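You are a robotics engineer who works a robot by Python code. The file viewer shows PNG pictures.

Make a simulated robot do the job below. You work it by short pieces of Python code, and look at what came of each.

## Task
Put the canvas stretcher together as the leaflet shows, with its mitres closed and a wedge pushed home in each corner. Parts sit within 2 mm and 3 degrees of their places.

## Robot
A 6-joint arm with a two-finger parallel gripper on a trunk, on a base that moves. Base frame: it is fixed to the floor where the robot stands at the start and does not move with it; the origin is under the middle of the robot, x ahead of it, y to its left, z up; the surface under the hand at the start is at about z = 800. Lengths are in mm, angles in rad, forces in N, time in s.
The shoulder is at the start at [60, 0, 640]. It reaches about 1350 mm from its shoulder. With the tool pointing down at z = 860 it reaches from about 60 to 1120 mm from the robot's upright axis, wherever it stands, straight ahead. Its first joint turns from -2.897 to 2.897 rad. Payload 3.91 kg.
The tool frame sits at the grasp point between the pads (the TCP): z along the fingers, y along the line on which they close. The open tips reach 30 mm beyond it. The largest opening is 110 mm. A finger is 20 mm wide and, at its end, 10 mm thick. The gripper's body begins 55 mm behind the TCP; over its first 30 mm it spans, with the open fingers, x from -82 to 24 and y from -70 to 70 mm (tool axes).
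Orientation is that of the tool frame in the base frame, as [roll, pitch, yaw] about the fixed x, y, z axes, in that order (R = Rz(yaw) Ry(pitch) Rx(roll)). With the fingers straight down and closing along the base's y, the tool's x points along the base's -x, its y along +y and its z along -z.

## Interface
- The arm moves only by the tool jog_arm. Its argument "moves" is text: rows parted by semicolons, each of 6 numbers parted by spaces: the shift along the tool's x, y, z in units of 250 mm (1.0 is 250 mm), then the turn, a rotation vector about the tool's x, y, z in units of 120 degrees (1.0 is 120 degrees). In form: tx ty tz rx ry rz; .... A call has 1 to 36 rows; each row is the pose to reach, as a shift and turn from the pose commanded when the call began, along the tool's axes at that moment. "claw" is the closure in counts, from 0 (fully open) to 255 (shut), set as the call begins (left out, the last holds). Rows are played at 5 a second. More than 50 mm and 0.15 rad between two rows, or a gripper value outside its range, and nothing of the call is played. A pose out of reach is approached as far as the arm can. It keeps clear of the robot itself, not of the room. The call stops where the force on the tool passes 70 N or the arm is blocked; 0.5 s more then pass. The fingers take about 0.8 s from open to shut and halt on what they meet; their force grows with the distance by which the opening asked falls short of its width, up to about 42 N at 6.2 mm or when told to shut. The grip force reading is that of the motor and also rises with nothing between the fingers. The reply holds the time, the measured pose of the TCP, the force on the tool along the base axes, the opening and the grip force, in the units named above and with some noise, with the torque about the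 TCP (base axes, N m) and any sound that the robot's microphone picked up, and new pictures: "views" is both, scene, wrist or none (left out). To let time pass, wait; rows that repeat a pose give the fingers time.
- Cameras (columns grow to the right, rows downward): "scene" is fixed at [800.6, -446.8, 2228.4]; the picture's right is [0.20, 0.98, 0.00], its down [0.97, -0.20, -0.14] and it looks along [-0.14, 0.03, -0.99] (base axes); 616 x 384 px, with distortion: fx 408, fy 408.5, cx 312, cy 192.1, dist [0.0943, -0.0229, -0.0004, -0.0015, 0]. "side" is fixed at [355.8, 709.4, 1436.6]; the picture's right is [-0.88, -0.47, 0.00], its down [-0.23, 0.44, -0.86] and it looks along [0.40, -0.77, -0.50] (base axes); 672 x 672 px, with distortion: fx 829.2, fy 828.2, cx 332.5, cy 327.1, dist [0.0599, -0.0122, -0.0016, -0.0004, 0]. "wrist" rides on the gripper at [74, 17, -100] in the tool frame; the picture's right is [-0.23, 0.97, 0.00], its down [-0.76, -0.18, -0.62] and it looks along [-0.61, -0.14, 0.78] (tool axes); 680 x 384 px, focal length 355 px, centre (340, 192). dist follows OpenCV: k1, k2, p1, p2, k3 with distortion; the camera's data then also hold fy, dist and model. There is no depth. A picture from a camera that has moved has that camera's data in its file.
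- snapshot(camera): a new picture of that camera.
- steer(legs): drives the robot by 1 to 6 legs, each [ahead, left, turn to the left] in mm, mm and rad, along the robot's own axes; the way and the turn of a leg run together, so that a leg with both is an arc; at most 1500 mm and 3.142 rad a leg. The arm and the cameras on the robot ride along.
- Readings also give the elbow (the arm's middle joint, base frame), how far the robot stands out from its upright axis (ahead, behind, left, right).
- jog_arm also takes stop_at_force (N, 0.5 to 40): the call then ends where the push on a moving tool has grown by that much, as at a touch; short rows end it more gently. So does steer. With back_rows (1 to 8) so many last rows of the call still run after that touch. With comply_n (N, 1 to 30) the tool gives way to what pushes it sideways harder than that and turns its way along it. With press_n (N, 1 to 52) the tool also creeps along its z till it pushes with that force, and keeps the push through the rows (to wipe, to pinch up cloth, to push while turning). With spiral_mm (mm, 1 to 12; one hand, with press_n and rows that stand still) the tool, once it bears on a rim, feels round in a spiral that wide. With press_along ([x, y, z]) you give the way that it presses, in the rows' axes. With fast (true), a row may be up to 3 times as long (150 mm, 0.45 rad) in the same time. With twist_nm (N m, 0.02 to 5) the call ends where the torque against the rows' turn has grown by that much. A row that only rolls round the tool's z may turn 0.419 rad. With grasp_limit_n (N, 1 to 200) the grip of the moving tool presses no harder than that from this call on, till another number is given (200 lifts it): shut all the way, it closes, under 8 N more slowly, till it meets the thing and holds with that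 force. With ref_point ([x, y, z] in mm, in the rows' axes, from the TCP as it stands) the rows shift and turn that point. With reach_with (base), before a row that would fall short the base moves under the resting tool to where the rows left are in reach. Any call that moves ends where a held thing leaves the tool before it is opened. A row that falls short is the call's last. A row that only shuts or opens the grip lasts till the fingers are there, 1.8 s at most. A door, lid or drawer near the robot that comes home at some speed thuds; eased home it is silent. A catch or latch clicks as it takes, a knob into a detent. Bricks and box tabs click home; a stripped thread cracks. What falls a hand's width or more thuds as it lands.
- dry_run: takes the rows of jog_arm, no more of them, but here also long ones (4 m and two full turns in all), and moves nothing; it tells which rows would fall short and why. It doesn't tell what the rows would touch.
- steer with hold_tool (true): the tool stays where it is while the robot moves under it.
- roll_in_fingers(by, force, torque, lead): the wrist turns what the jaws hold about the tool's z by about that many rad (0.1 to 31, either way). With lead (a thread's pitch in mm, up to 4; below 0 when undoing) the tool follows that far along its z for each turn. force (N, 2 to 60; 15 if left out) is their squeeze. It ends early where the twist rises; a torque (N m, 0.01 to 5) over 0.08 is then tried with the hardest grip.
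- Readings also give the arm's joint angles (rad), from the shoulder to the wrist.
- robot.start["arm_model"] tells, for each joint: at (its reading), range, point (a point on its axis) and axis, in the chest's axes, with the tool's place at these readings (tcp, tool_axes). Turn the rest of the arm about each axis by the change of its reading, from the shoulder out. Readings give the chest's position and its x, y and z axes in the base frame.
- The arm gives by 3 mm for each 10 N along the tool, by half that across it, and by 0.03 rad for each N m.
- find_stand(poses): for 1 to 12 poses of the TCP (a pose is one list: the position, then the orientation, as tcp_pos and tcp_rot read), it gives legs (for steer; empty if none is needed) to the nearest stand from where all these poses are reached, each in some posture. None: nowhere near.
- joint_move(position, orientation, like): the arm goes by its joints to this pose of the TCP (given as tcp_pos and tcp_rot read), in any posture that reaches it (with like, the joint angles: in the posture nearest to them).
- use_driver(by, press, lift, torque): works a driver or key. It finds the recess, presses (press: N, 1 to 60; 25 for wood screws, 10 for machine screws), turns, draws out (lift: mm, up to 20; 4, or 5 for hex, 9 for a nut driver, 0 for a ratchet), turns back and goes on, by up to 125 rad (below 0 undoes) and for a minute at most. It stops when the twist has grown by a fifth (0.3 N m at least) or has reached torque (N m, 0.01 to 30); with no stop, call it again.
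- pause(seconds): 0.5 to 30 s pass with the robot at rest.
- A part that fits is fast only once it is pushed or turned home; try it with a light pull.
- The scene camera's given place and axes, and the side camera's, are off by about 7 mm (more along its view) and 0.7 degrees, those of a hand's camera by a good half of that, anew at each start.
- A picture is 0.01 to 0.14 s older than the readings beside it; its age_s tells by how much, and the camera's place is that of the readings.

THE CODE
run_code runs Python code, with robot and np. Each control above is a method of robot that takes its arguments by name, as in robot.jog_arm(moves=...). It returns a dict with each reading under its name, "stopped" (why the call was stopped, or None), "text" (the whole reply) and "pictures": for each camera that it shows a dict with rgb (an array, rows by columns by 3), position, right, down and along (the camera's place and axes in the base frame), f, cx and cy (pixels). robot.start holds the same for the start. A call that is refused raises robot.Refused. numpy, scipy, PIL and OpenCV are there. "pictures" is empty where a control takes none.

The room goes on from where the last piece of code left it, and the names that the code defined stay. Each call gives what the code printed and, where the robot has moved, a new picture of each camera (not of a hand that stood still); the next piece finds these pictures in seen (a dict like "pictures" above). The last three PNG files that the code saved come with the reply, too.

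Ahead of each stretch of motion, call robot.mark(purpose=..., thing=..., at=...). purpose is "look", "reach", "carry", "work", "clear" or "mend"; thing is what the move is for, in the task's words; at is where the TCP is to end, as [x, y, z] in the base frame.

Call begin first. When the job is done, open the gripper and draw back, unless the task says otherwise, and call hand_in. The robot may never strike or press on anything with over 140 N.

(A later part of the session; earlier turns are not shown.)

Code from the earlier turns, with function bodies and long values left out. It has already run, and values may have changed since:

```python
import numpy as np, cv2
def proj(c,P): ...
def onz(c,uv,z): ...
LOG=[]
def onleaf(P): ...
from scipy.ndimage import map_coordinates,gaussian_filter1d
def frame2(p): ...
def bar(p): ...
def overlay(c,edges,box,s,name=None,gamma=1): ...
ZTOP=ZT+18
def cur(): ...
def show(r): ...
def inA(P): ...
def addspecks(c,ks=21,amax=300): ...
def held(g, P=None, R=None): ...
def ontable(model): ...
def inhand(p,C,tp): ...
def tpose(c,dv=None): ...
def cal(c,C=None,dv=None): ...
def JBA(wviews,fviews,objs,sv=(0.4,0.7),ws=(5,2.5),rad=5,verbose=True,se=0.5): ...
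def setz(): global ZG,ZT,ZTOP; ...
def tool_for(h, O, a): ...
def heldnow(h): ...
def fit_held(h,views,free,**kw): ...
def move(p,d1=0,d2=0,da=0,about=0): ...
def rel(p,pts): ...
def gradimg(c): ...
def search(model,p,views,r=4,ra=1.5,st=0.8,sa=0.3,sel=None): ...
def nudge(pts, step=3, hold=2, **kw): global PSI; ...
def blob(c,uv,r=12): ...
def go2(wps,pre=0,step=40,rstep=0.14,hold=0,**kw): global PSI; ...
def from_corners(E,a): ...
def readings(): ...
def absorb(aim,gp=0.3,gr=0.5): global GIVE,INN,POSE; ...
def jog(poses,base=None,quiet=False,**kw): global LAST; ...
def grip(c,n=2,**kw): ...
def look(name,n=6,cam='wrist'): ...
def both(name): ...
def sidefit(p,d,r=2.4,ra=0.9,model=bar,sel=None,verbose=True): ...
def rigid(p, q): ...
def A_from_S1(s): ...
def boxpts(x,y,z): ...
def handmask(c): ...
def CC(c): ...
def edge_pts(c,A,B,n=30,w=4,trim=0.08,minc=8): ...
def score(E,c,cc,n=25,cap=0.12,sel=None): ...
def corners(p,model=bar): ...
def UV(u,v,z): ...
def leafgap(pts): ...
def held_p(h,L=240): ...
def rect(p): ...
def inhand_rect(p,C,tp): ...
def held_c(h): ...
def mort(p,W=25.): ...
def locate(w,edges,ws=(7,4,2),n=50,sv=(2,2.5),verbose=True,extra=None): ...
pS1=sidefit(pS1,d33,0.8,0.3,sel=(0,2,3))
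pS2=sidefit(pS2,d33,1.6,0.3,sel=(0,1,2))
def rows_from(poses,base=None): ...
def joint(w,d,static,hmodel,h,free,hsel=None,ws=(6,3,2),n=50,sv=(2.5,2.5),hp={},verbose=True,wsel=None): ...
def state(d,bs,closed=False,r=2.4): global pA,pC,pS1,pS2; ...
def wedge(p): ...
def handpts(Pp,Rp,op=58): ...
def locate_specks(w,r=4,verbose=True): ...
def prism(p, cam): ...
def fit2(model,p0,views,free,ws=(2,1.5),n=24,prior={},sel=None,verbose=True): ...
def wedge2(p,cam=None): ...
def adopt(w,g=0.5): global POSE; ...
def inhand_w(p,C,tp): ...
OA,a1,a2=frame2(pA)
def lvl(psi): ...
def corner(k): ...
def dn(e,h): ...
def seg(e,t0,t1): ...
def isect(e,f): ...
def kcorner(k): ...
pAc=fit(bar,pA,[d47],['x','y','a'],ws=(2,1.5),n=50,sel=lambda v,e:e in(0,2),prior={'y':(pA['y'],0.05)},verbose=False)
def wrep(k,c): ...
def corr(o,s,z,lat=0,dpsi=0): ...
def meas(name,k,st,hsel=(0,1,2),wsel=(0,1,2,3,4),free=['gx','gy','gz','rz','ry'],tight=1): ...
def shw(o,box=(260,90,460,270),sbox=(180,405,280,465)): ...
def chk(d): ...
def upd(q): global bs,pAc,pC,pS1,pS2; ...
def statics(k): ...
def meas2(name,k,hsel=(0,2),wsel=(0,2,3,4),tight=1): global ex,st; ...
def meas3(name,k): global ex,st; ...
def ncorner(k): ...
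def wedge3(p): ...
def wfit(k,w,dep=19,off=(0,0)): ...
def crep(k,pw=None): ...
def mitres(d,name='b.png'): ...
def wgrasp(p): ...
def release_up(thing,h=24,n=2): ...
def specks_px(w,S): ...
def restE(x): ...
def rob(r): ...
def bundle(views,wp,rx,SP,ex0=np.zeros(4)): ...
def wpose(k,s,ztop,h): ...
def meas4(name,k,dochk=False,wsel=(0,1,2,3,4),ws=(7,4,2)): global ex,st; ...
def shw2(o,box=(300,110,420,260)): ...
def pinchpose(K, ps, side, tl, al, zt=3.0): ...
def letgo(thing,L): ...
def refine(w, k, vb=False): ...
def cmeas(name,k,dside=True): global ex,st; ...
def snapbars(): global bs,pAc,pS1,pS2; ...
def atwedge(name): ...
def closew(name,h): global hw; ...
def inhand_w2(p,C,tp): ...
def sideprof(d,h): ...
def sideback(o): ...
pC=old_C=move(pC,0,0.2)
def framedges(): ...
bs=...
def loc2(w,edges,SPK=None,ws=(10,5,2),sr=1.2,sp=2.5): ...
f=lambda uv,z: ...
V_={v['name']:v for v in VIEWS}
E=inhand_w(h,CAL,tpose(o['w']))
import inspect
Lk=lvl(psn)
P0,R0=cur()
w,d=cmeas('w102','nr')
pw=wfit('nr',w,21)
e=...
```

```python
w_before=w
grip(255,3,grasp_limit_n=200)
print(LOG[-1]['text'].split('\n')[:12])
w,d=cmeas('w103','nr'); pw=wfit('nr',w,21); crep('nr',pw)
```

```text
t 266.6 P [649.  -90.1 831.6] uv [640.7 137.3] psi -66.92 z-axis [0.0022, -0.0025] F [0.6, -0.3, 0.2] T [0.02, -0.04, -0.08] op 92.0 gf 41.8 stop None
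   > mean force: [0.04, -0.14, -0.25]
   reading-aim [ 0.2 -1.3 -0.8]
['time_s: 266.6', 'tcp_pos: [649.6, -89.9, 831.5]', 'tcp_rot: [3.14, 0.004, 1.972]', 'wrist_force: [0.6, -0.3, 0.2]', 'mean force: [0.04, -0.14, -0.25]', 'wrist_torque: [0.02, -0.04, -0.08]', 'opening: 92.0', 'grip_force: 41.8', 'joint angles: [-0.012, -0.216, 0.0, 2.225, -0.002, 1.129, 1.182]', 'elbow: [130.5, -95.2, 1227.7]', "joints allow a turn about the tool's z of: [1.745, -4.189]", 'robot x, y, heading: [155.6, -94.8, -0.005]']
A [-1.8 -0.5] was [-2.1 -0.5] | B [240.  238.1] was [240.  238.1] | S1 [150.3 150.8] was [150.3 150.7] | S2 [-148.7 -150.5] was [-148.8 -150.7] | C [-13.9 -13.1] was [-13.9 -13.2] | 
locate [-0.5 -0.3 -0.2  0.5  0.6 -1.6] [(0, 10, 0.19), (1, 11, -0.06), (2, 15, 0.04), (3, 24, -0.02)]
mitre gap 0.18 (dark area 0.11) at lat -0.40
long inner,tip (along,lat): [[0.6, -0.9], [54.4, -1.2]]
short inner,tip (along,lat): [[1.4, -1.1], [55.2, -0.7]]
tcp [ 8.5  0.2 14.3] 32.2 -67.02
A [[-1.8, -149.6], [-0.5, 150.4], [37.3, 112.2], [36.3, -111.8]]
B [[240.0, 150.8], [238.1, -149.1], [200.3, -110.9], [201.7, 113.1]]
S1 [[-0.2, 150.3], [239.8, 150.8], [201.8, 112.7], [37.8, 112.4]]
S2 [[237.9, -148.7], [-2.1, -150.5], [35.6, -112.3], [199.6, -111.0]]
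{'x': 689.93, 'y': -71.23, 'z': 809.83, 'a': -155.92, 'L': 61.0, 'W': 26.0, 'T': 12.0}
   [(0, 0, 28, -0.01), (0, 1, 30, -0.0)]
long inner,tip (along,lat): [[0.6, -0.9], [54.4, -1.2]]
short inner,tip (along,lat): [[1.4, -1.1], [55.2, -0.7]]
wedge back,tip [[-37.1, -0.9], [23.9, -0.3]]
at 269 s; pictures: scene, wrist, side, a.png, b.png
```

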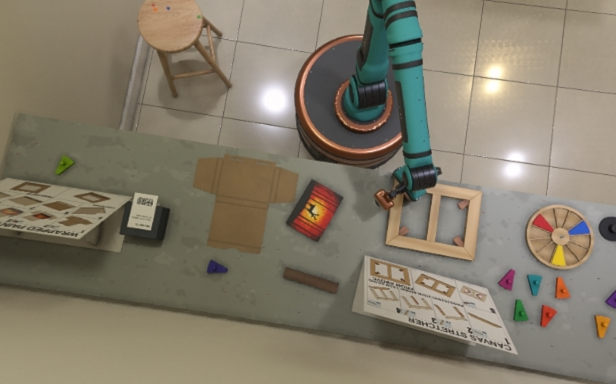

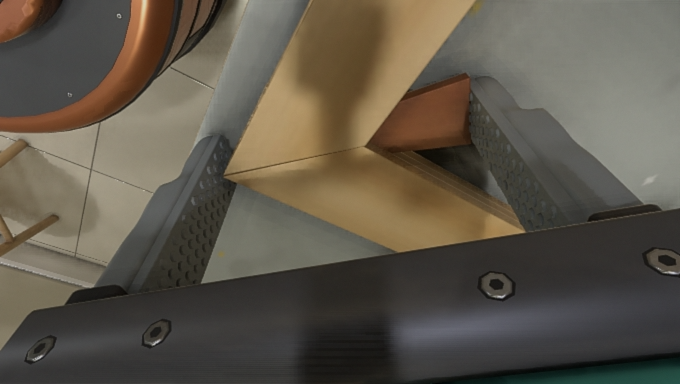

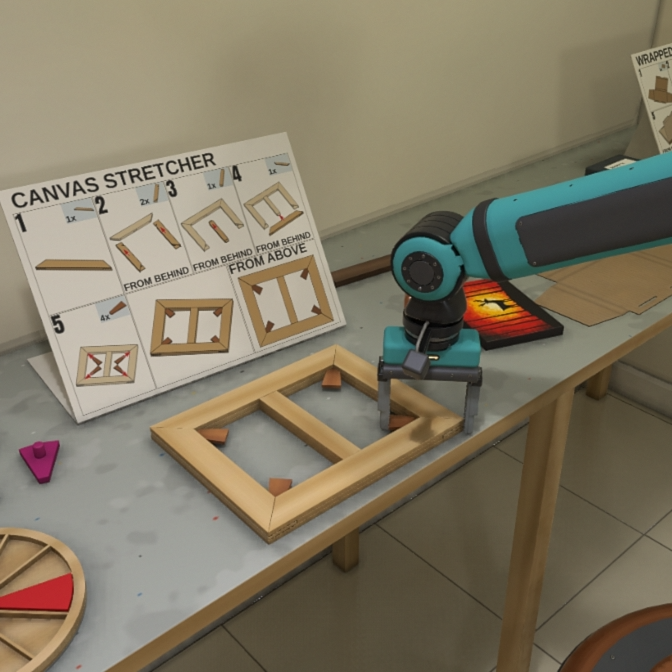

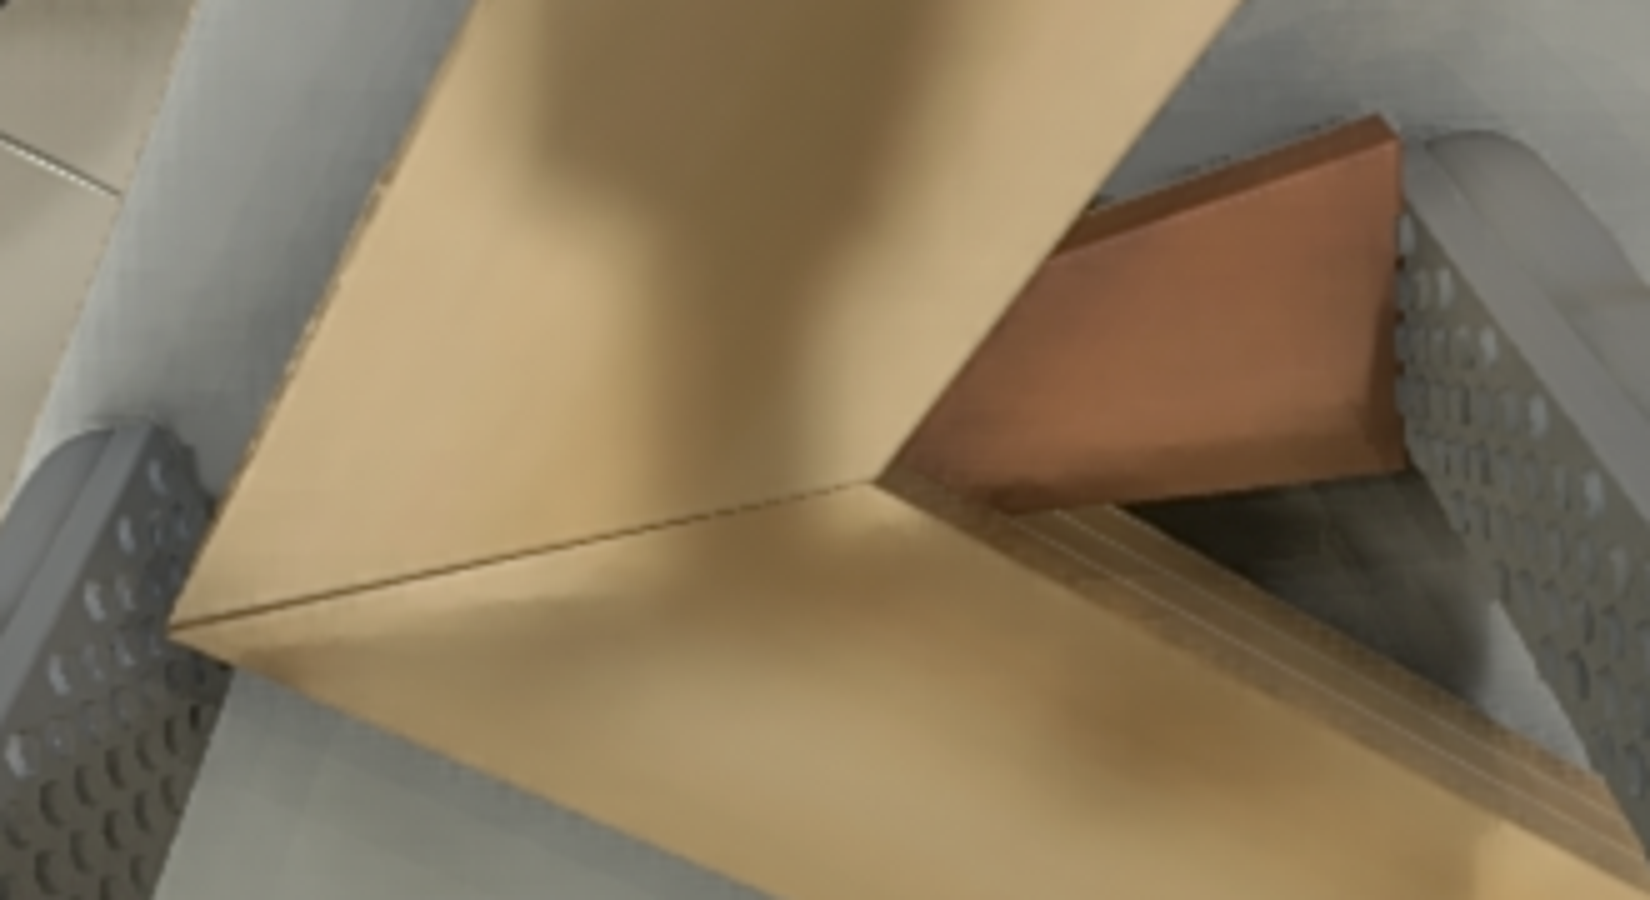

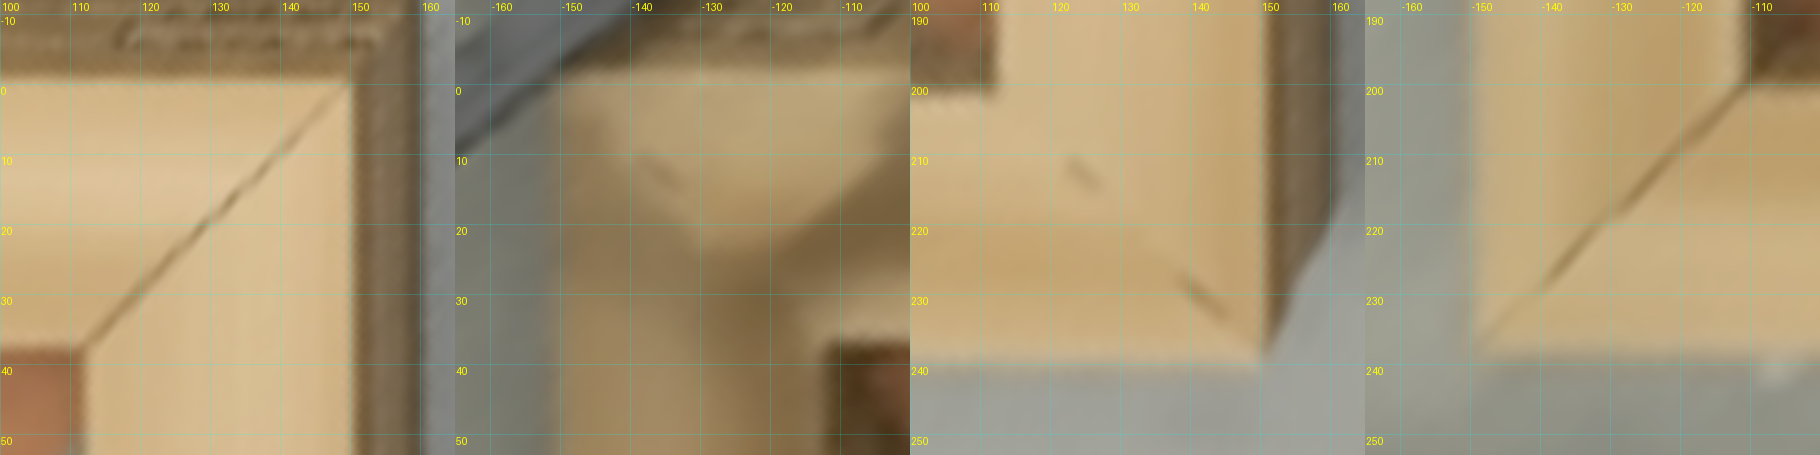

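```python
import types
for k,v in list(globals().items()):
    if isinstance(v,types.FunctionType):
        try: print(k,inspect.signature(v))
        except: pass
print(type(w),w.keys() if isinstance(w,dict) else None)
print(type(d),d.keys() if isinstance(d,dict) else None)
print(list(V_.keys()))
print(pAc,bs,pS1,pS2,pC)
```

```text
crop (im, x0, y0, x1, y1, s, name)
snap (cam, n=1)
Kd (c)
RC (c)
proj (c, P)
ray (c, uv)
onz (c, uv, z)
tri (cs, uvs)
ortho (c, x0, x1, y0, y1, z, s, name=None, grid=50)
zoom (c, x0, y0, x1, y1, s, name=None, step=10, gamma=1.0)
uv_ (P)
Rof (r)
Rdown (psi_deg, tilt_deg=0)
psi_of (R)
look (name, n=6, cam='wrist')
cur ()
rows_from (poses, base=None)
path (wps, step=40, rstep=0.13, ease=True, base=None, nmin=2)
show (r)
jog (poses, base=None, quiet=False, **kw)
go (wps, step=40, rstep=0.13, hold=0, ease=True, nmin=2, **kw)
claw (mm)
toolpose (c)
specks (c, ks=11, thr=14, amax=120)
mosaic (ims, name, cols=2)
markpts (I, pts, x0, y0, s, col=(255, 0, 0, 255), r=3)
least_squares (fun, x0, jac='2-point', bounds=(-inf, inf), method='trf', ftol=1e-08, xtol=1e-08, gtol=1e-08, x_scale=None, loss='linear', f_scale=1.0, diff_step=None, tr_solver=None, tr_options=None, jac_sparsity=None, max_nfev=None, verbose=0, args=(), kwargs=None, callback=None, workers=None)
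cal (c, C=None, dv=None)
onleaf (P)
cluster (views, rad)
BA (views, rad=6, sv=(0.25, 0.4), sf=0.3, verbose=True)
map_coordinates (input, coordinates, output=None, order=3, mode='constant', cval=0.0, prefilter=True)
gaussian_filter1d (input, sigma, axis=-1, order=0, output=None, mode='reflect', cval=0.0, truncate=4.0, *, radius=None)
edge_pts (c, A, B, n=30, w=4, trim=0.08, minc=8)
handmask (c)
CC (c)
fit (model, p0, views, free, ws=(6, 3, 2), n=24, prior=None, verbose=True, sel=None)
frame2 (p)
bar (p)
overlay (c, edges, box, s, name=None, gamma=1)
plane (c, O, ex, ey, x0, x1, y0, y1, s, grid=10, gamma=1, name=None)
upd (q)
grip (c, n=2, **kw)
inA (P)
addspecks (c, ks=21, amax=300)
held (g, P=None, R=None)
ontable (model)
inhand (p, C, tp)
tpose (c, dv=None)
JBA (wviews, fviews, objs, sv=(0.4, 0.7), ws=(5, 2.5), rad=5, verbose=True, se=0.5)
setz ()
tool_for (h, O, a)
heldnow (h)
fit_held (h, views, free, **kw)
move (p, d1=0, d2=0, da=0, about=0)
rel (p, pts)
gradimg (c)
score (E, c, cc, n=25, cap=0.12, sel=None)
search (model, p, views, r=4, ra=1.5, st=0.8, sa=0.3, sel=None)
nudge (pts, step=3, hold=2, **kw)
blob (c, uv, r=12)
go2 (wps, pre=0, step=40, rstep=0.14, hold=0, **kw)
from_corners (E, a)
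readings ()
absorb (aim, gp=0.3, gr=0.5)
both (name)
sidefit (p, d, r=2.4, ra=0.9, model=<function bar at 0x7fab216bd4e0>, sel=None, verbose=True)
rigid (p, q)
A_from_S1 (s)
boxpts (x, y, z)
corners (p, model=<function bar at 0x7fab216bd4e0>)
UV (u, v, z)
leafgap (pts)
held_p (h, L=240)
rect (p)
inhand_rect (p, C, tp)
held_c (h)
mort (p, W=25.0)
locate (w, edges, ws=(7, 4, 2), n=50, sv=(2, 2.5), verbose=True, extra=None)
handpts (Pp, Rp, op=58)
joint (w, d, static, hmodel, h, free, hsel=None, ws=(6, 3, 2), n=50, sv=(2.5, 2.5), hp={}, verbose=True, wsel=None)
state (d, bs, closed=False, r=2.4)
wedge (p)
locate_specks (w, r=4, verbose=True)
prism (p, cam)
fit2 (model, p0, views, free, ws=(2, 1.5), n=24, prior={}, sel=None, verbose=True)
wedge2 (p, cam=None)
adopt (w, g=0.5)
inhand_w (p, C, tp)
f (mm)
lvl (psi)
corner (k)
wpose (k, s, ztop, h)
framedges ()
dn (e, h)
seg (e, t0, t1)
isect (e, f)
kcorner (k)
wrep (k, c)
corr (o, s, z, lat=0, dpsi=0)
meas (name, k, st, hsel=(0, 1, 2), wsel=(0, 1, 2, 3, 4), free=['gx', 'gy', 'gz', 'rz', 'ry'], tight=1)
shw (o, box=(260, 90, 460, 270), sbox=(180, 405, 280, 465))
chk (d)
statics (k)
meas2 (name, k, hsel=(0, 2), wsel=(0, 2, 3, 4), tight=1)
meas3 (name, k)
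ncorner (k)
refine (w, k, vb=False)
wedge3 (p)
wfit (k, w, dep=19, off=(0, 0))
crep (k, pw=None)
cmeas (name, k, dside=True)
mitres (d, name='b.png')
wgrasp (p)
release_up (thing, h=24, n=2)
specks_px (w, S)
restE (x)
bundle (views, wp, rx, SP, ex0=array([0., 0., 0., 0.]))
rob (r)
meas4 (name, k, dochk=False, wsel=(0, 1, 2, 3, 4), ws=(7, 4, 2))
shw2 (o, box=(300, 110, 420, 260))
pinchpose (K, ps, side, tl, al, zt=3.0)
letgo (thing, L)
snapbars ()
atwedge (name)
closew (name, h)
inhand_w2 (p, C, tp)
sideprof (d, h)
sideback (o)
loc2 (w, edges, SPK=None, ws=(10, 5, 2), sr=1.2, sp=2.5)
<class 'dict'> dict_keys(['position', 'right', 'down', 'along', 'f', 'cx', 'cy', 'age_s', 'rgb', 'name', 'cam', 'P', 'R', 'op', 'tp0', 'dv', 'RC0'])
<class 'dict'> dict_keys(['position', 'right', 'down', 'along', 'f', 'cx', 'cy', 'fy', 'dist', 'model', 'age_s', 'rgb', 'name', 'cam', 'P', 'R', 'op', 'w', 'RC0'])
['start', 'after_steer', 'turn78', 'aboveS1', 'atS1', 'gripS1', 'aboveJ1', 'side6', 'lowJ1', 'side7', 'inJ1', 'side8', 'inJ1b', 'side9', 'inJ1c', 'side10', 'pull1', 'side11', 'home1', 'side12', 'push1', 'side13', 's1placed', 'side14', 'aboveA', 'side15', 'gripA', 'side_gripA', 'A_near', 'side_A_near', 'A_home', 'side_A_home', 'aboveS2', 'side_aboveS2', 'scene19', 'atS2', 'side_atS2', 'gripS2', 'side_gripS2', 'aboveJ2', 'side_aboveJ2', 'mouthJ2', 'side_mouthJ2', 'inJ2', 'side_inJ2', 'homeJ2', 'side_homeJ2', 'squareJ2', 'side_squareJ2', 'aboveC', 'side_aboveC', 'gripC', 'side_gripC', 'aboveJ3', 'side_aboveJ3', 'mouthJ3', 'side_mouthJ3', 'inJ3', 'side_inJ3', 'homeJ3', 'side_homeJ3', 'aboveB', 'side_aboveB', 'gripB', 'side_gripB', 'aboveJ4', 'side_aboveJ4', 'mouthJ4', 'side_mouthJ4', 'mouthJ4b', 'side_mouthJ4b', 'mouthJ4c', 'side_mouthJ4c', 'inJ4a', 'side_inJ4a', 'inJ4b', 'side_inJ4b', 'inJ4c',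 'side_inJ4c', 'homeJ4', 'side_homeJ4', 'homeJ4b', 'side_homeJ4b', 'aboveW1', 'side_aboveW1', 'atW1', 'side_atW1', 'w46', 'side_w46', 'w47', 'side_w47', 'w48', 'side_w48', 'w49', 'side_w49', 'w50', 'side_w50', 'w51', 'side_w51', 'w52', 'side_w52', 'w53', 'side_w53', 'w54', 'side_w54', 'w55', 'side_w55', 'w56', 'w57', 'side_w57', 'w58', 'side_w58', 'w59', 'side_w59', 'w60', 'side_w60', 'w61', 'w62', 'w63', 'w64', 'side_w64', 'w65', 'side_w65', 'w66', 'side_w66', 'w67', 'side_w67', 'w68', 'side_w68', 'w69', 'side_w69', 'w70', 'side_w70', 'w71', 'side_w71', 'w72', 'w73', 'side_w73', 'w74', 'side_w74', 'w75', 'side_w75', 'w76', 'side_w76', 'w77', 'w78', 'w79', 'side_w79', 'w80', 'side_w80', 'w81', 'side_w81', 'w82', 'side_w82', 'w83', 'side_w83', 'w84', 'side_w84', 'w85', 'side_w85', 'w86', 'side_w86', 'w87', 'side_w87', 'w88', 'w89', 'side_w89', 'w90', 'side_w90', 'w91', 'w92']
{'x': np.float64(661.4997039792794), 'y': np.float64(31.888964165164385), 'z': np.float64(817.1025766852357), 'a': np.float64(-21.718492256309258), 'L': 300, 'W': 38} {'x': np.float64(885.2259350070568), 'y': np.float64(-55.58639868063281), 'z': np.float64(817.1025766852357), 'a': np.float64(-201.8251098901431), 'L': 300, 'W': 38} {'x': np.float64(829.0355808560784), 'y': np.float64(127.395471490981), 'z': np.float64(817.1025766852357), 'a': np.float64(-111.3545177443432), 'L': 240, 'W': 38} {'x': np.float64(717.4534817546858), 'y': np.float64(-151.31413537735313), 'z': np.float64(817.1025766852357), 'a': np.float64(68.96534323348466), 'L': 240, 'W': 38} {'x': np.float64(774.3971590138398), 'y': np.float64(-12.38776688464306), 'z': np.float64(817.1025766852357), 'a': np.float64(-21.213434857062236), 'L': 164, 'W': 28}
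at 269 s; pictures: none, as the robot has not moved
```

```python
def lineang(c,A,B,n=40,wpx=3.0,z=None,minc=6,ret=False):
    A=np.array(A,float);B=np.array(B,float)
    if z is None: z=A[2]
    I=c['rgb'].astype(float)
    ts=np.linspace(0,1,n); P=A+(B-A)*ts[:,None]
    out=[]
    for it in range(2):
        uv=np.array(proj(c,P)); e=uv[-1]-uv[0]; e/=np.linalg.norm(e); nn=np.array([-e[1],e[0]])
        s=np.arange(-wpx,wpx+.01,0.125); Q=[]
        for p in uv:
            if not(4<p[0]<I.shape[1]-5 and 4<p[1]<I.shape[0]-5): continue
            pr=0
            for o_ in(-1,0,1):
                q=p+o_*e*0.7+s[:,None]*nn
                pr=pr+np.stack([map_coordinates(I[...,k],[q[:,1],q[:,0]],order=1) for k in range(3)],1)/3
            g=np.linalg.norm(gaussian_filter1d(pr,4,axis=0,order=1,mode='nearest'),axis=1)*8
            i=np.argmax(g)
            if g[i]<minc or i<3 or i>len(s)-4: continue
            m=(g>0.6*g[i])&(abs(s-s[i])<1.3); ww=(g-0.6*g[i])*m
            Q.append(onz(c,p+nn*(ww@s/ww.sum()),z))
        Q=np.array(Q)
        if len(Q)<6: return None
        e3=(B-A)/np.linalg.norm(B-A); n3=np.array([-e3[1],e3[0],0])
        t=(Q-A)@e3; y=(Q-A)@n3; wt=np.ones(len(t))
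        for _ in range(8):
            co=np.polyfit(t,y,1,w=wt); r=y-np.polyval(co,t); sg=1.48*np.median(abs(r))+1e-3; wt=1/np.sqrt(1+(r/(2*sg))**4)
        P=A+(B-A)*ts[:,None]+np.polyval(co,ts*np.linalg.norm(B-A))[:,None]*n3
    ang=np.degrees(np.arctan2(e3[1],e3[0])+np.arctan(co[0]))
    ang=(ang+21.5+45)%90-45-21.5
    return round(ang,2),round(float(np.polyval(co,t.mean())),2),len(Q),round(sg,2),round(float(np.degrees(sg/np.sqrt(len(t))/t.std())),2)
def FP(u,v,z=None):
    p=OA+a1*u+a2*v; p=np.array(p,float); p[2]=ZTOP if z is None else z; return p
print(OA,a1,a2)
sc=look('scene103',n=8,cam='scene'); print(sc.keys())
sd=V_['side_w103']
print('scene pos',sc['position'],robot.start['pictures']['scene']['position'])
E={'Aout':((-1.6,-100),(-0.6,140)),'Ain_l':((36.9,20),(37.3,85)),'Ain_r':((36.4,-85),(36.7,-20)),
   'Bout':((238.2,-140),(239.9,140)),'Bin_l':((201.1,20),(201.5,85)),'Bin_r':((200.5,-85),(200.9,-20)),
   'S1out':((10,150.3),(230,150.8)),'S1in':((60,112.4),(180,112.7)),
   'S2out':((50,-150.1),(230,-148.8)),'S2in':((60,-112.1),(180,-111.2)),
   'Cr':((45,-13.9),(195,-13.1)),'Cl':((45,14.1),(195,14.9))}
for k,(p,q) in E.items():
    print(k,'scene',lineang(sc,FP(*p),FP(*q),wpx=2.5),'side',lineang(sd,FP(*p),FP(*q),wpx=2.5))
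E2={'Aout':((-1.8,-146),(-1.5,-90)),'Ain':((36.3,-96),(36.5,-50)),'S2out':((2,-150.5),(60,-150.0)),'S2in':((40,-112.3),(85,-111.9))}
for nm in('w99','w101','w103'):
    print(nm,{k:lineang(V_[nm],FP(*p),FP(*q),wpx=5) for k,(p,q) in E2.items()})
```

```text
[662.5  31.1 817.1] [ 0.9 -0.4  0. ] [0.4 0.9 0. ]
dict_keys(['position', 'right', 'down', 'along', 'f', 'cx', 'cy', 'fy', 'dist', 'model', 'age_s', 'rgb', 'name', 'cam', 'P', 'R', 'op'])
Traceback (most recent call last):
  File "code152", line 36, in <module>
    sd=V_['side_w103']
       ~~^^^^^^^^^^^^^
KeyError: 'side_w103'
at 272 s; pictures: none, as the robot has not moved
```

```python
sd=d
print('scene pos',sc['position'],robot.start['pictures']['scene']['position'], [k for k in V_.keys()][-14:])
E={'Aout':((-1.6,-100),(-0.6,140)),'Ain_l':((36.9,20),(37.3,85)),'Ain_r':((36.4,-85),(36.7,-20)),
   'Bout':((238.2,-140),(239.9,140)),'Bin_l':((201.1,20),(201.5,85)),'Bin_r':((200.5,-85),(200.9,-20)),
   'S1out':((10,150.3),(230,150.8)),'S1in':((60,112.4),(180,112.7)),
   'S2out':((50,-150.1),(230,-148.8)),'S2in':((60,-112.1),(180,-111.2)),
   'Cr':((45,-13.9),(195,-13.1)),'Cl':((45,14.1),(195,14.9))}
for k,(p,q) in E.items():
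    print(k,'scene',lineang(sc,FP(*p),FP(*q),wpx=2.5),'side',lineang(sd,FP(*p),FP(*q),wpx=2.5))
E2={'Aout':((-1.8,-146),(-1.5,-90)),'Ain':((36.3,-96),(36.5,-50)),'S2out':((2,-150.5),(60,-150.0)),'S2in':((40,-112.3),(85,-111.9))}
for nm,ww in(('w102',w_before),('w103',w)):
    print(nm,{k:lineang(ww,FP(*p),FP(*q),wpx=5) for k,(p,q) in E2.items()})
overlay(sc,[(FP(*p),FP(*q)) for p,q in E.values()],(370,160,500,280),8,'a.png')
```

```text
scene pos [ 800.6 -446.8 2228.4] [ 800.6 -446.8 2228.4] ['side_w84', 'w85', 'side_w85', 'w86', 'side_w86', 'w87', 'side_w87', 'w88', 'w89', 'side_w89', 'w90', 'side_w90', 'w91', 'w92']
Traceback (most recent call last):
  File "code153", line 10, in <module>
    print(k,'scene',lineang(sc,FP(*p),FP(*q),wpx=2.5),'side',lineang(sd,FP(*p),FP(*q),wpx=2.5))
                    ~~~~~~~^^^^^^^^^^^^^^^^^^^^^^^^^^
  File "code152", line 27, in lineang
    co=np.polyfit(t,y,1,w=wt); r=y-np.polyval(co,t); sg=1.48*np.median(abs(r))+1e-3; wt=1/np.sqrt(1+(r/(2*sg))**4)
TypeError: expected 1D vector for x
at 272 s; pictures: none, as the robot has not moved
```

```python
_onz=onz
def lineang(c,A,B,n=40,wpx=3.0,z=None,minc=6,ret=False):
    A=np.array(A,float);B=np.array(B,float)
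    if z is None: z=A[2]
    I=c['rgb'].astype(float)
    ts=np.linspace(0,1,n); P=A+(B-A)*ts[:,None]
    for it in range(2):
        uv=np.array(proj(c,P)).reshape(-1,2); e=uv[-1]-uv[0]; e/=np.linalg.norm(e); nn=np.array([-e[1],e[0]])
        s=np.arange(-wpx,wpx+.01,0.125); Q=[]
        for p in uv:
            if not(4<p[0]<I.shape[1]-5 and 4<p[1]<I.shape[0]-5): continue
            pr=0
            for o_ in(-1,0,1):
                q=p+o_*e*0.7+s[:,None]*nn
                pr=pr+np.stack([map_coordinates(I[...,k],[q[:,1],q[:,0]],order=1) for k in range(3)],1)/3
            g=np.linalg.norm(gaussian_filter1d(pr,4,axis=0,order=1,mode='nearest'),axis=1)*8
            i=np.argmax(g)
            if g[i]<minc or i<3 or i>len(s)-4: continue
            m=(g>0.6*g[i])&(abs(s-s[i])<1.3); ww=(g-0.6*g[i])*m
            Q.append(np.array(onz(c,p+nn*(ww@s/ww.sum()),z)).reshape(3))
        Q=np.array(Q)
        if len(Q)<6: return None
        e3=(B-A)/np.linalg.norm(B-A); n3=np.array([-e3[1],e3[0],0])
        t=(Q-A)@e3; y=(Q-A)@n3; wt=np.ones(len(t))
        for _ in range(8):
            co=np.polyfit(t,y,1,w=wt); r=y-np.polyval(co,t); sg=1.48*np.median(abs(r))+1e-3; wt=1/np.sqrt(1+(r/(2*sg))**4)
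        P=A+(B-A)*ts[:,None]+np.polyval(co,ts*np.linalg.norm(B-A))[:,None]*n3
    ang=np.degrees(np.arctan2(e3[1],e3[0])+np.arctan(co[0]))
    ang=(ang+21.5+45)%90-45-21.5
    return round(float(ang),2),round(float(np.polyval(co,t.mean())),2),len(Q),round(float(sg),2),round(float(np.degrees(sg/np.sqrt(len(t))/t.std())),2)
for k,(p,q) in E.items():
    print(k,'side',lineang(sd,FP(*p),FP(*q),wpx=2.5))
E2={'Aout':((-1.8,-146),(-1.5,-90)),'Ain':((36.3,-96),(36.5,-50)),'S2out':((2,-150.5),(60,-150.0)),'S2in':((40,-112.3),(85,-111.9))}
for nm,ww in(('w102',w_before),('w103',w)):
    print(nm,{k:lineang(ww,FP(*p),FP(*q),wpx=5) for k,(p,q) in E2.items()})
overlay(sc,[(FP(*p),FP(*q)) for p,q in E.values()],(370,160,500,280),8,'a.png')
```

```text
Aout side (-21.8, 3.19, 40, 0.1, 0.01)
Ain_l side (-21.53, 2.49, 40, 0.08, 0.04)
Ain_r side (-21.44, 2.33, 40, 0.11, 0.05)
Bout side (-21.74, 1.84, 40, 0.14, 0.02)
Bin_l side (-21.76, 2.55, 40, 0.06, 0.03)
Bin_r side (-21.58, 2.44, 40, 0.12, 0.06)
S1out side (-21.26, 1.06, 40, 0.03, 0.0)
S1in side (-21.31, 0.43, 40, 0.09, 0.02)
S2out side (-20.77, -3.04, 40, 0.2, 0.03)
S2in side (-20.69, -2.02, 38, 0.09, 0.02)
Cr side (-21.11, -1.06, 40, 0.1, 0.02)
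Cl side (-21.01, -0.55, 40, 0.08, 0.02)
w102 {'Aout': (-21.61, -1.04, 7, 1.2, 1.0), 'Ain': (-21.65, 0.43, 38, 0.03, 0.02), 'S2out': (-21.05, 0.58, 40, 0.07, 0.04), 'S2in': None}
w103 {'Aout': (-23.06, -0.11, 8, 1.94, 1.75), 'Ain': (-21.69, -0.03, 37, 0.02, 0.01), 'S2out': (-21.18, 1.25, 40, 0.06, 0.03), 'S2in': None}
at 272 s; pictures: a.png
```

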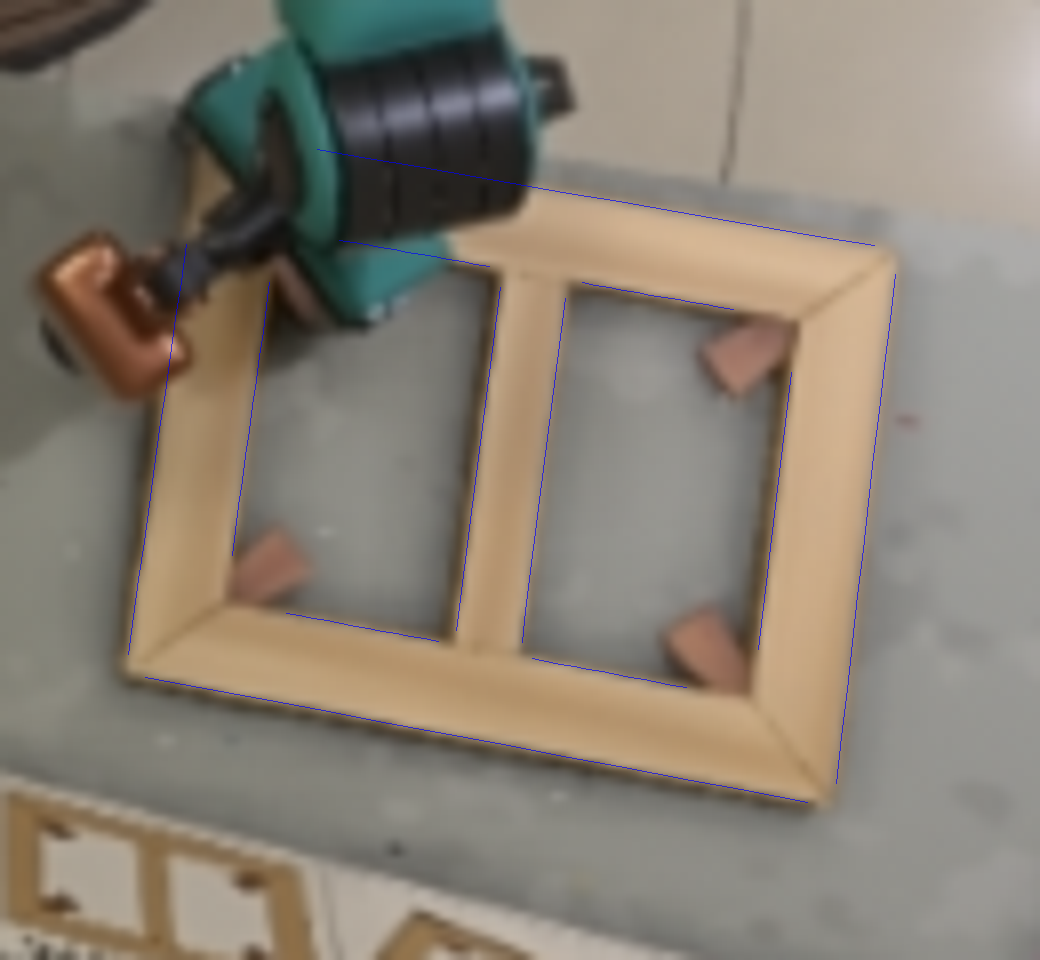

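```python
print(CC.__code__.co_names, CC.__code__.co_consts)
for k,(p,q) in E.items():
    print(k,'scene',lineang(CC(sc),FP(*p),FP(*q),wpx=2.0),'side',lineang(CC(sd),FP(*p),FP(*q),wpx=2.5))
E2={'Aout':((-1.8,-146),(-1.5,-90)),'Ain':((36.3,-96),(36.5,-50)),'S2out':((2,-150.5),(60,-150.0)),'S2in':((40,-112.3),(85,-111.9))}
for nm,ww in(('w102',w_before),('w103',w)):
    print(nm,{k:lineang(CC(ww),FP(*p),FP(*q),wpx=4,minc=3) for k,(p,q) in E2.items()})
def mprof(c,Pin,Ptip,half=2.5,seg=6):
    c=CC(c); I=c['rgb'].astype(float).mean(2)
    Pin=np.array(Pin);Ptip=np.array(Ptip); L=np.linalg.norm(Ptip-Pin); e=(Ptip-Pin)/L; n=np.array([-e[1],e[0],0])
    s=np.arange(-half-1.5,half+1.51,0.05); out=[]
    for t0 in np.linspace(3,L-6-(L-9)/seg,seg):
        vals=[]
        for t in np.linspace(t0,t0+(L-9)/seg,25):
            uv=np.array(proj(c,Pin+e*t+s[:,None]*n)).reshape(-1,2)
            pr=map_coordinates(I,[uv[:,1],uv[:,0]],order=1)
            m=abs(s)>half; co=np.polyfit(s[m],pr[m],1); base=np.polyval(co,s)
            vals.append(((1-pr/base)[~m]).sum()*0.05)
        out.append(round(float(np.mean(vals)),2))
    return out
print('nr wrist',mprof(w,FP(36,-112.1),FP(-1.9,-150),half=1.6), mprof(w_before,FP(36,-112.1),FP(-1.9,-150),half=1.6))
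for k,(p,q) in {'nl':((37.5,112.3),(-0.4,150.3)),'nr':((36,-112.1),(-1.9,-150)),'fl':((201.8,112.9),(239.9,150.8)),'fr':((200,-111),(238,-149))}.items():
    print(k,mprof(sd,FP(*p),FP(*q),half=3))
```

```text
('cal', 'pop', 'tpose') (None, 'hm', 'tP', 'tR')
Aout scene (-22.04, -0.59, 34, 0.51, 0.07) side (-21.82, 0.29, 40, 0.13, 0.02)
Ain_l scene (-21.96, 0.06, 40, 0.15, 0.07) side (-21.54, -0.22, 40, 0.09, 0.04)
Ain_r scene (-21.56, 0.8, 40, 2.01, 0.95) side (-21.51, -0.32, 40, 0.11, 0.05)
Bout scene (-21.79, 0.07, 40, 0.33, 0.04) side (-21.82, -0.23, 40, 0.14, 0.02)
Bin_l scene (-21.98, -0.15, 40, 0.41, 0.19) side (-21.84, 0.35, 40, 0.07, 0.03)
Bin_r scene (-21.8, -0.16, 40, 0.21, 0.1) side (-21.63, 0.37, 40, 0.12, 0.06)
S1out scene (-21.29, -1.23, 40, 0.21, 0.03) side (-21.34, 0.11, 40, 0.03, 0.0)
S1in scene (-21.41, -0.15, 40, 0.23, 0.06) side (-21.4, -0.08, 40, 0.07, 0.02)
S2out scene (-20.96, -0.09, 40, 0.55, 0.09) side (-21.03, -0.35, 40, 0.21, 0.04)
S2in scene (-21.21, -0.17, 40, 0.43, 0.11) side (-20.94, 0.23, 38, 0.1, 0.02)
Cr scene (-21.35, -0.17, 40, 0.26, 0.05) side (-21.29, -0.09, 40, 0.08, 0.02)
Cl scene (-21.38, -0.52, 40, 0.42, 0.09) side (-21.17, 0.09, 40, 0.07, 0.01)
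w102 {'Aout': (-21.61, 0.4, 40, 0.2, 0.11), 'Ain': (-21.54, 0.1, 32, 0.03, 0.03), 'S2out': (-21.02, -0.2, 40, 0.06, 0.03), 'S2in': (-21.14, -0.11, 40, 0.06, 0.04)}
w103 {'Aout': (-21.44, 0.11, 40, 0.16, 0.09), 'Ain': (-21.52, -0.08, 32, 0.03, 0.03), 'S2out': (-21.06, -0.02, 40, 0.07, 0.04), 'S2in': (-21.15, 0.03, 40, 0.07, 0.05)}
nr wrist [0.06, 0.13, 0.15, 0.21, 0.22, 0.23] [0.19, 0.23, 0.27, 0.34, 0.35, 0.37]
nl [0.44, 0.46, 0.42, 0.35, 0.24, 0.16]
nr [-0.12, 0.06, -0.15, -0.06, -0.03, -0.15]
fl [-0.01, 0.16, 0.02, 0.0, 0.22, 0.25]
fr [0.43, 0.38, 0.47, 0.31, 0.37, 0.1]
at 272 s; pictures: none, as the robot has not moved
```

```python
def angs(sd,vb=True):
    c=CC(sd); R_={}
    T={k:rel(pAc,corners(p))[:,:2] if False else None for k,p in ()}
    for k,(p,q) in E.items():
        R_[k]=lineang(c,FP(*p),FP(*q),wpx=3)
    g=lambda *ks:float(np.mean([R_[k][0] for k in ks if R_[k] is not None]))
    out=dict(A=0.6*g('Aout')+0.4*g('Ain_l','Ain_r'),B=0.7*g('Bout')+0.3*g('Bin_l','Bin_r'),S1=g('S1out','S1in'),S2=g('S2out','S2in'),C=g('Cr','Cl'))
    out['shear']=(out['S1']+out['S2'])/2-(out['A']+out['B'])/2
    if vb:
        print({k:round(v,2) for k,v in out.items()})
        print('  offs',{k:(R_[k][1] if R_[k] else None) for k in R_})
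    return out
angs(sd)
P0,R0=cur()
dv=a1*2.0+a2*0.3
robot.mark(purpose='work',thing='square the stretcher frame by its pinched near-right corner',at=[float(v) for v in P0+dv])
nudge([(dv,-0.22)],step=1,hold=3)
w,d=cmeas('w104','nr'); crep('nr'); angs(d)
```

```text
{'A': -21.7, 'B': -21.79, 'S1': -21.37, 'S2': -20.98, 'C': -21.23, 'shear': 0.57}
  offs {'Aout': 0.29, 'Ain_l': -0.22, 'Ain_r': -0.32, 'Bout': -0.23, 'Bin_l': 0.35, 'Bin_r': 0.37, 'S1out': 0.11, 'S1in': -0.08, 'S2out': -0.35, 'S2in': 0.23, 'Cr': -0.09, 'Cl': 0.09}
t 273.3 P [651.2 -90.5 831.6] uv [642.9 137.7] psi -67.09 z-axis [0.0022, -0.0027] F [-0.8, -0.9, -0.9] T [0.0, -0.03, -0.09] op 92.0 gf 41.9 stop None
   > mean force: [-0.24, -0.38, -0.21]
   reading-aim [0.9 0.2 0.1]
A [ 0.3 -1. ] was [-1.8 -0.5] | B [239.7 240. ] was [240.  238.1] | S1 [150.3 151.5] was [150.3 150.8] | S2 [-147.9 -150.2] was [-148.7 -150.5] | C [-13.5 -12.6] was [-13.9 -13.1] | 
locate [-0.6 -0.2  0.   0.8  1.1  0.3] [(0, 10, -0.01), (1, 11, 0.01), (2, 15, -0.02), (3, 25, 0.02)]
mitre gap 0.30 (dark area 0.18) at lat -0.45
long inner,tip (along,lat): [[-1.2, -0.1], [52.6, 0.1]]
short inner,tip (along,lat): [[-0.3, 0.0], [53.5, 0.5]]
tcp [ 6.7  1.3 14.5] 32.4 -67.07
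A [[0.3, -149.2], [-1.0, 150.8], [37.1, 112.9], [38.1, -111.1]]
B [[239.7, 151.2], [240.0, -148.8], [201.9, -110.9], [201.7, 113.1]]
S1 [[-0.4, 150.3], [239.6, 151.5], [201.8, 113.3], [37.8, 112.5]]
S2 [[240.0, -147.9], [-0.0, -150.2], [37.6, -111.8], [201.6, -110.3]]
long inner,tip (along,lat): [[-1.2, -0.1], [52.6, 0.1]]
short inner,tip (along,lat): [[-0.3, 0.0], [53.5, 0.5]]
{'A': -21.14, 'B': -21.39, 'S1': -21.2, 'S2': -20.87, 'C': -21.16, 'shear': 0.23}
  offs {'Aout': -0.39, 'Ain_l': -0.56, 'Ain_r': -1.68, 'Bout': -1.02, 'Bin_l': -0.06, 'Bin_r': -0.74, 'S1out': 0.47, 'S1in': 0.28, 'S2out': 0.23, 'S2in': 0.8, 'Cr': 0.38, 'Cl': 0.56}
at 276 s; pictures: scene, wrist, side, a.png, b.png
```

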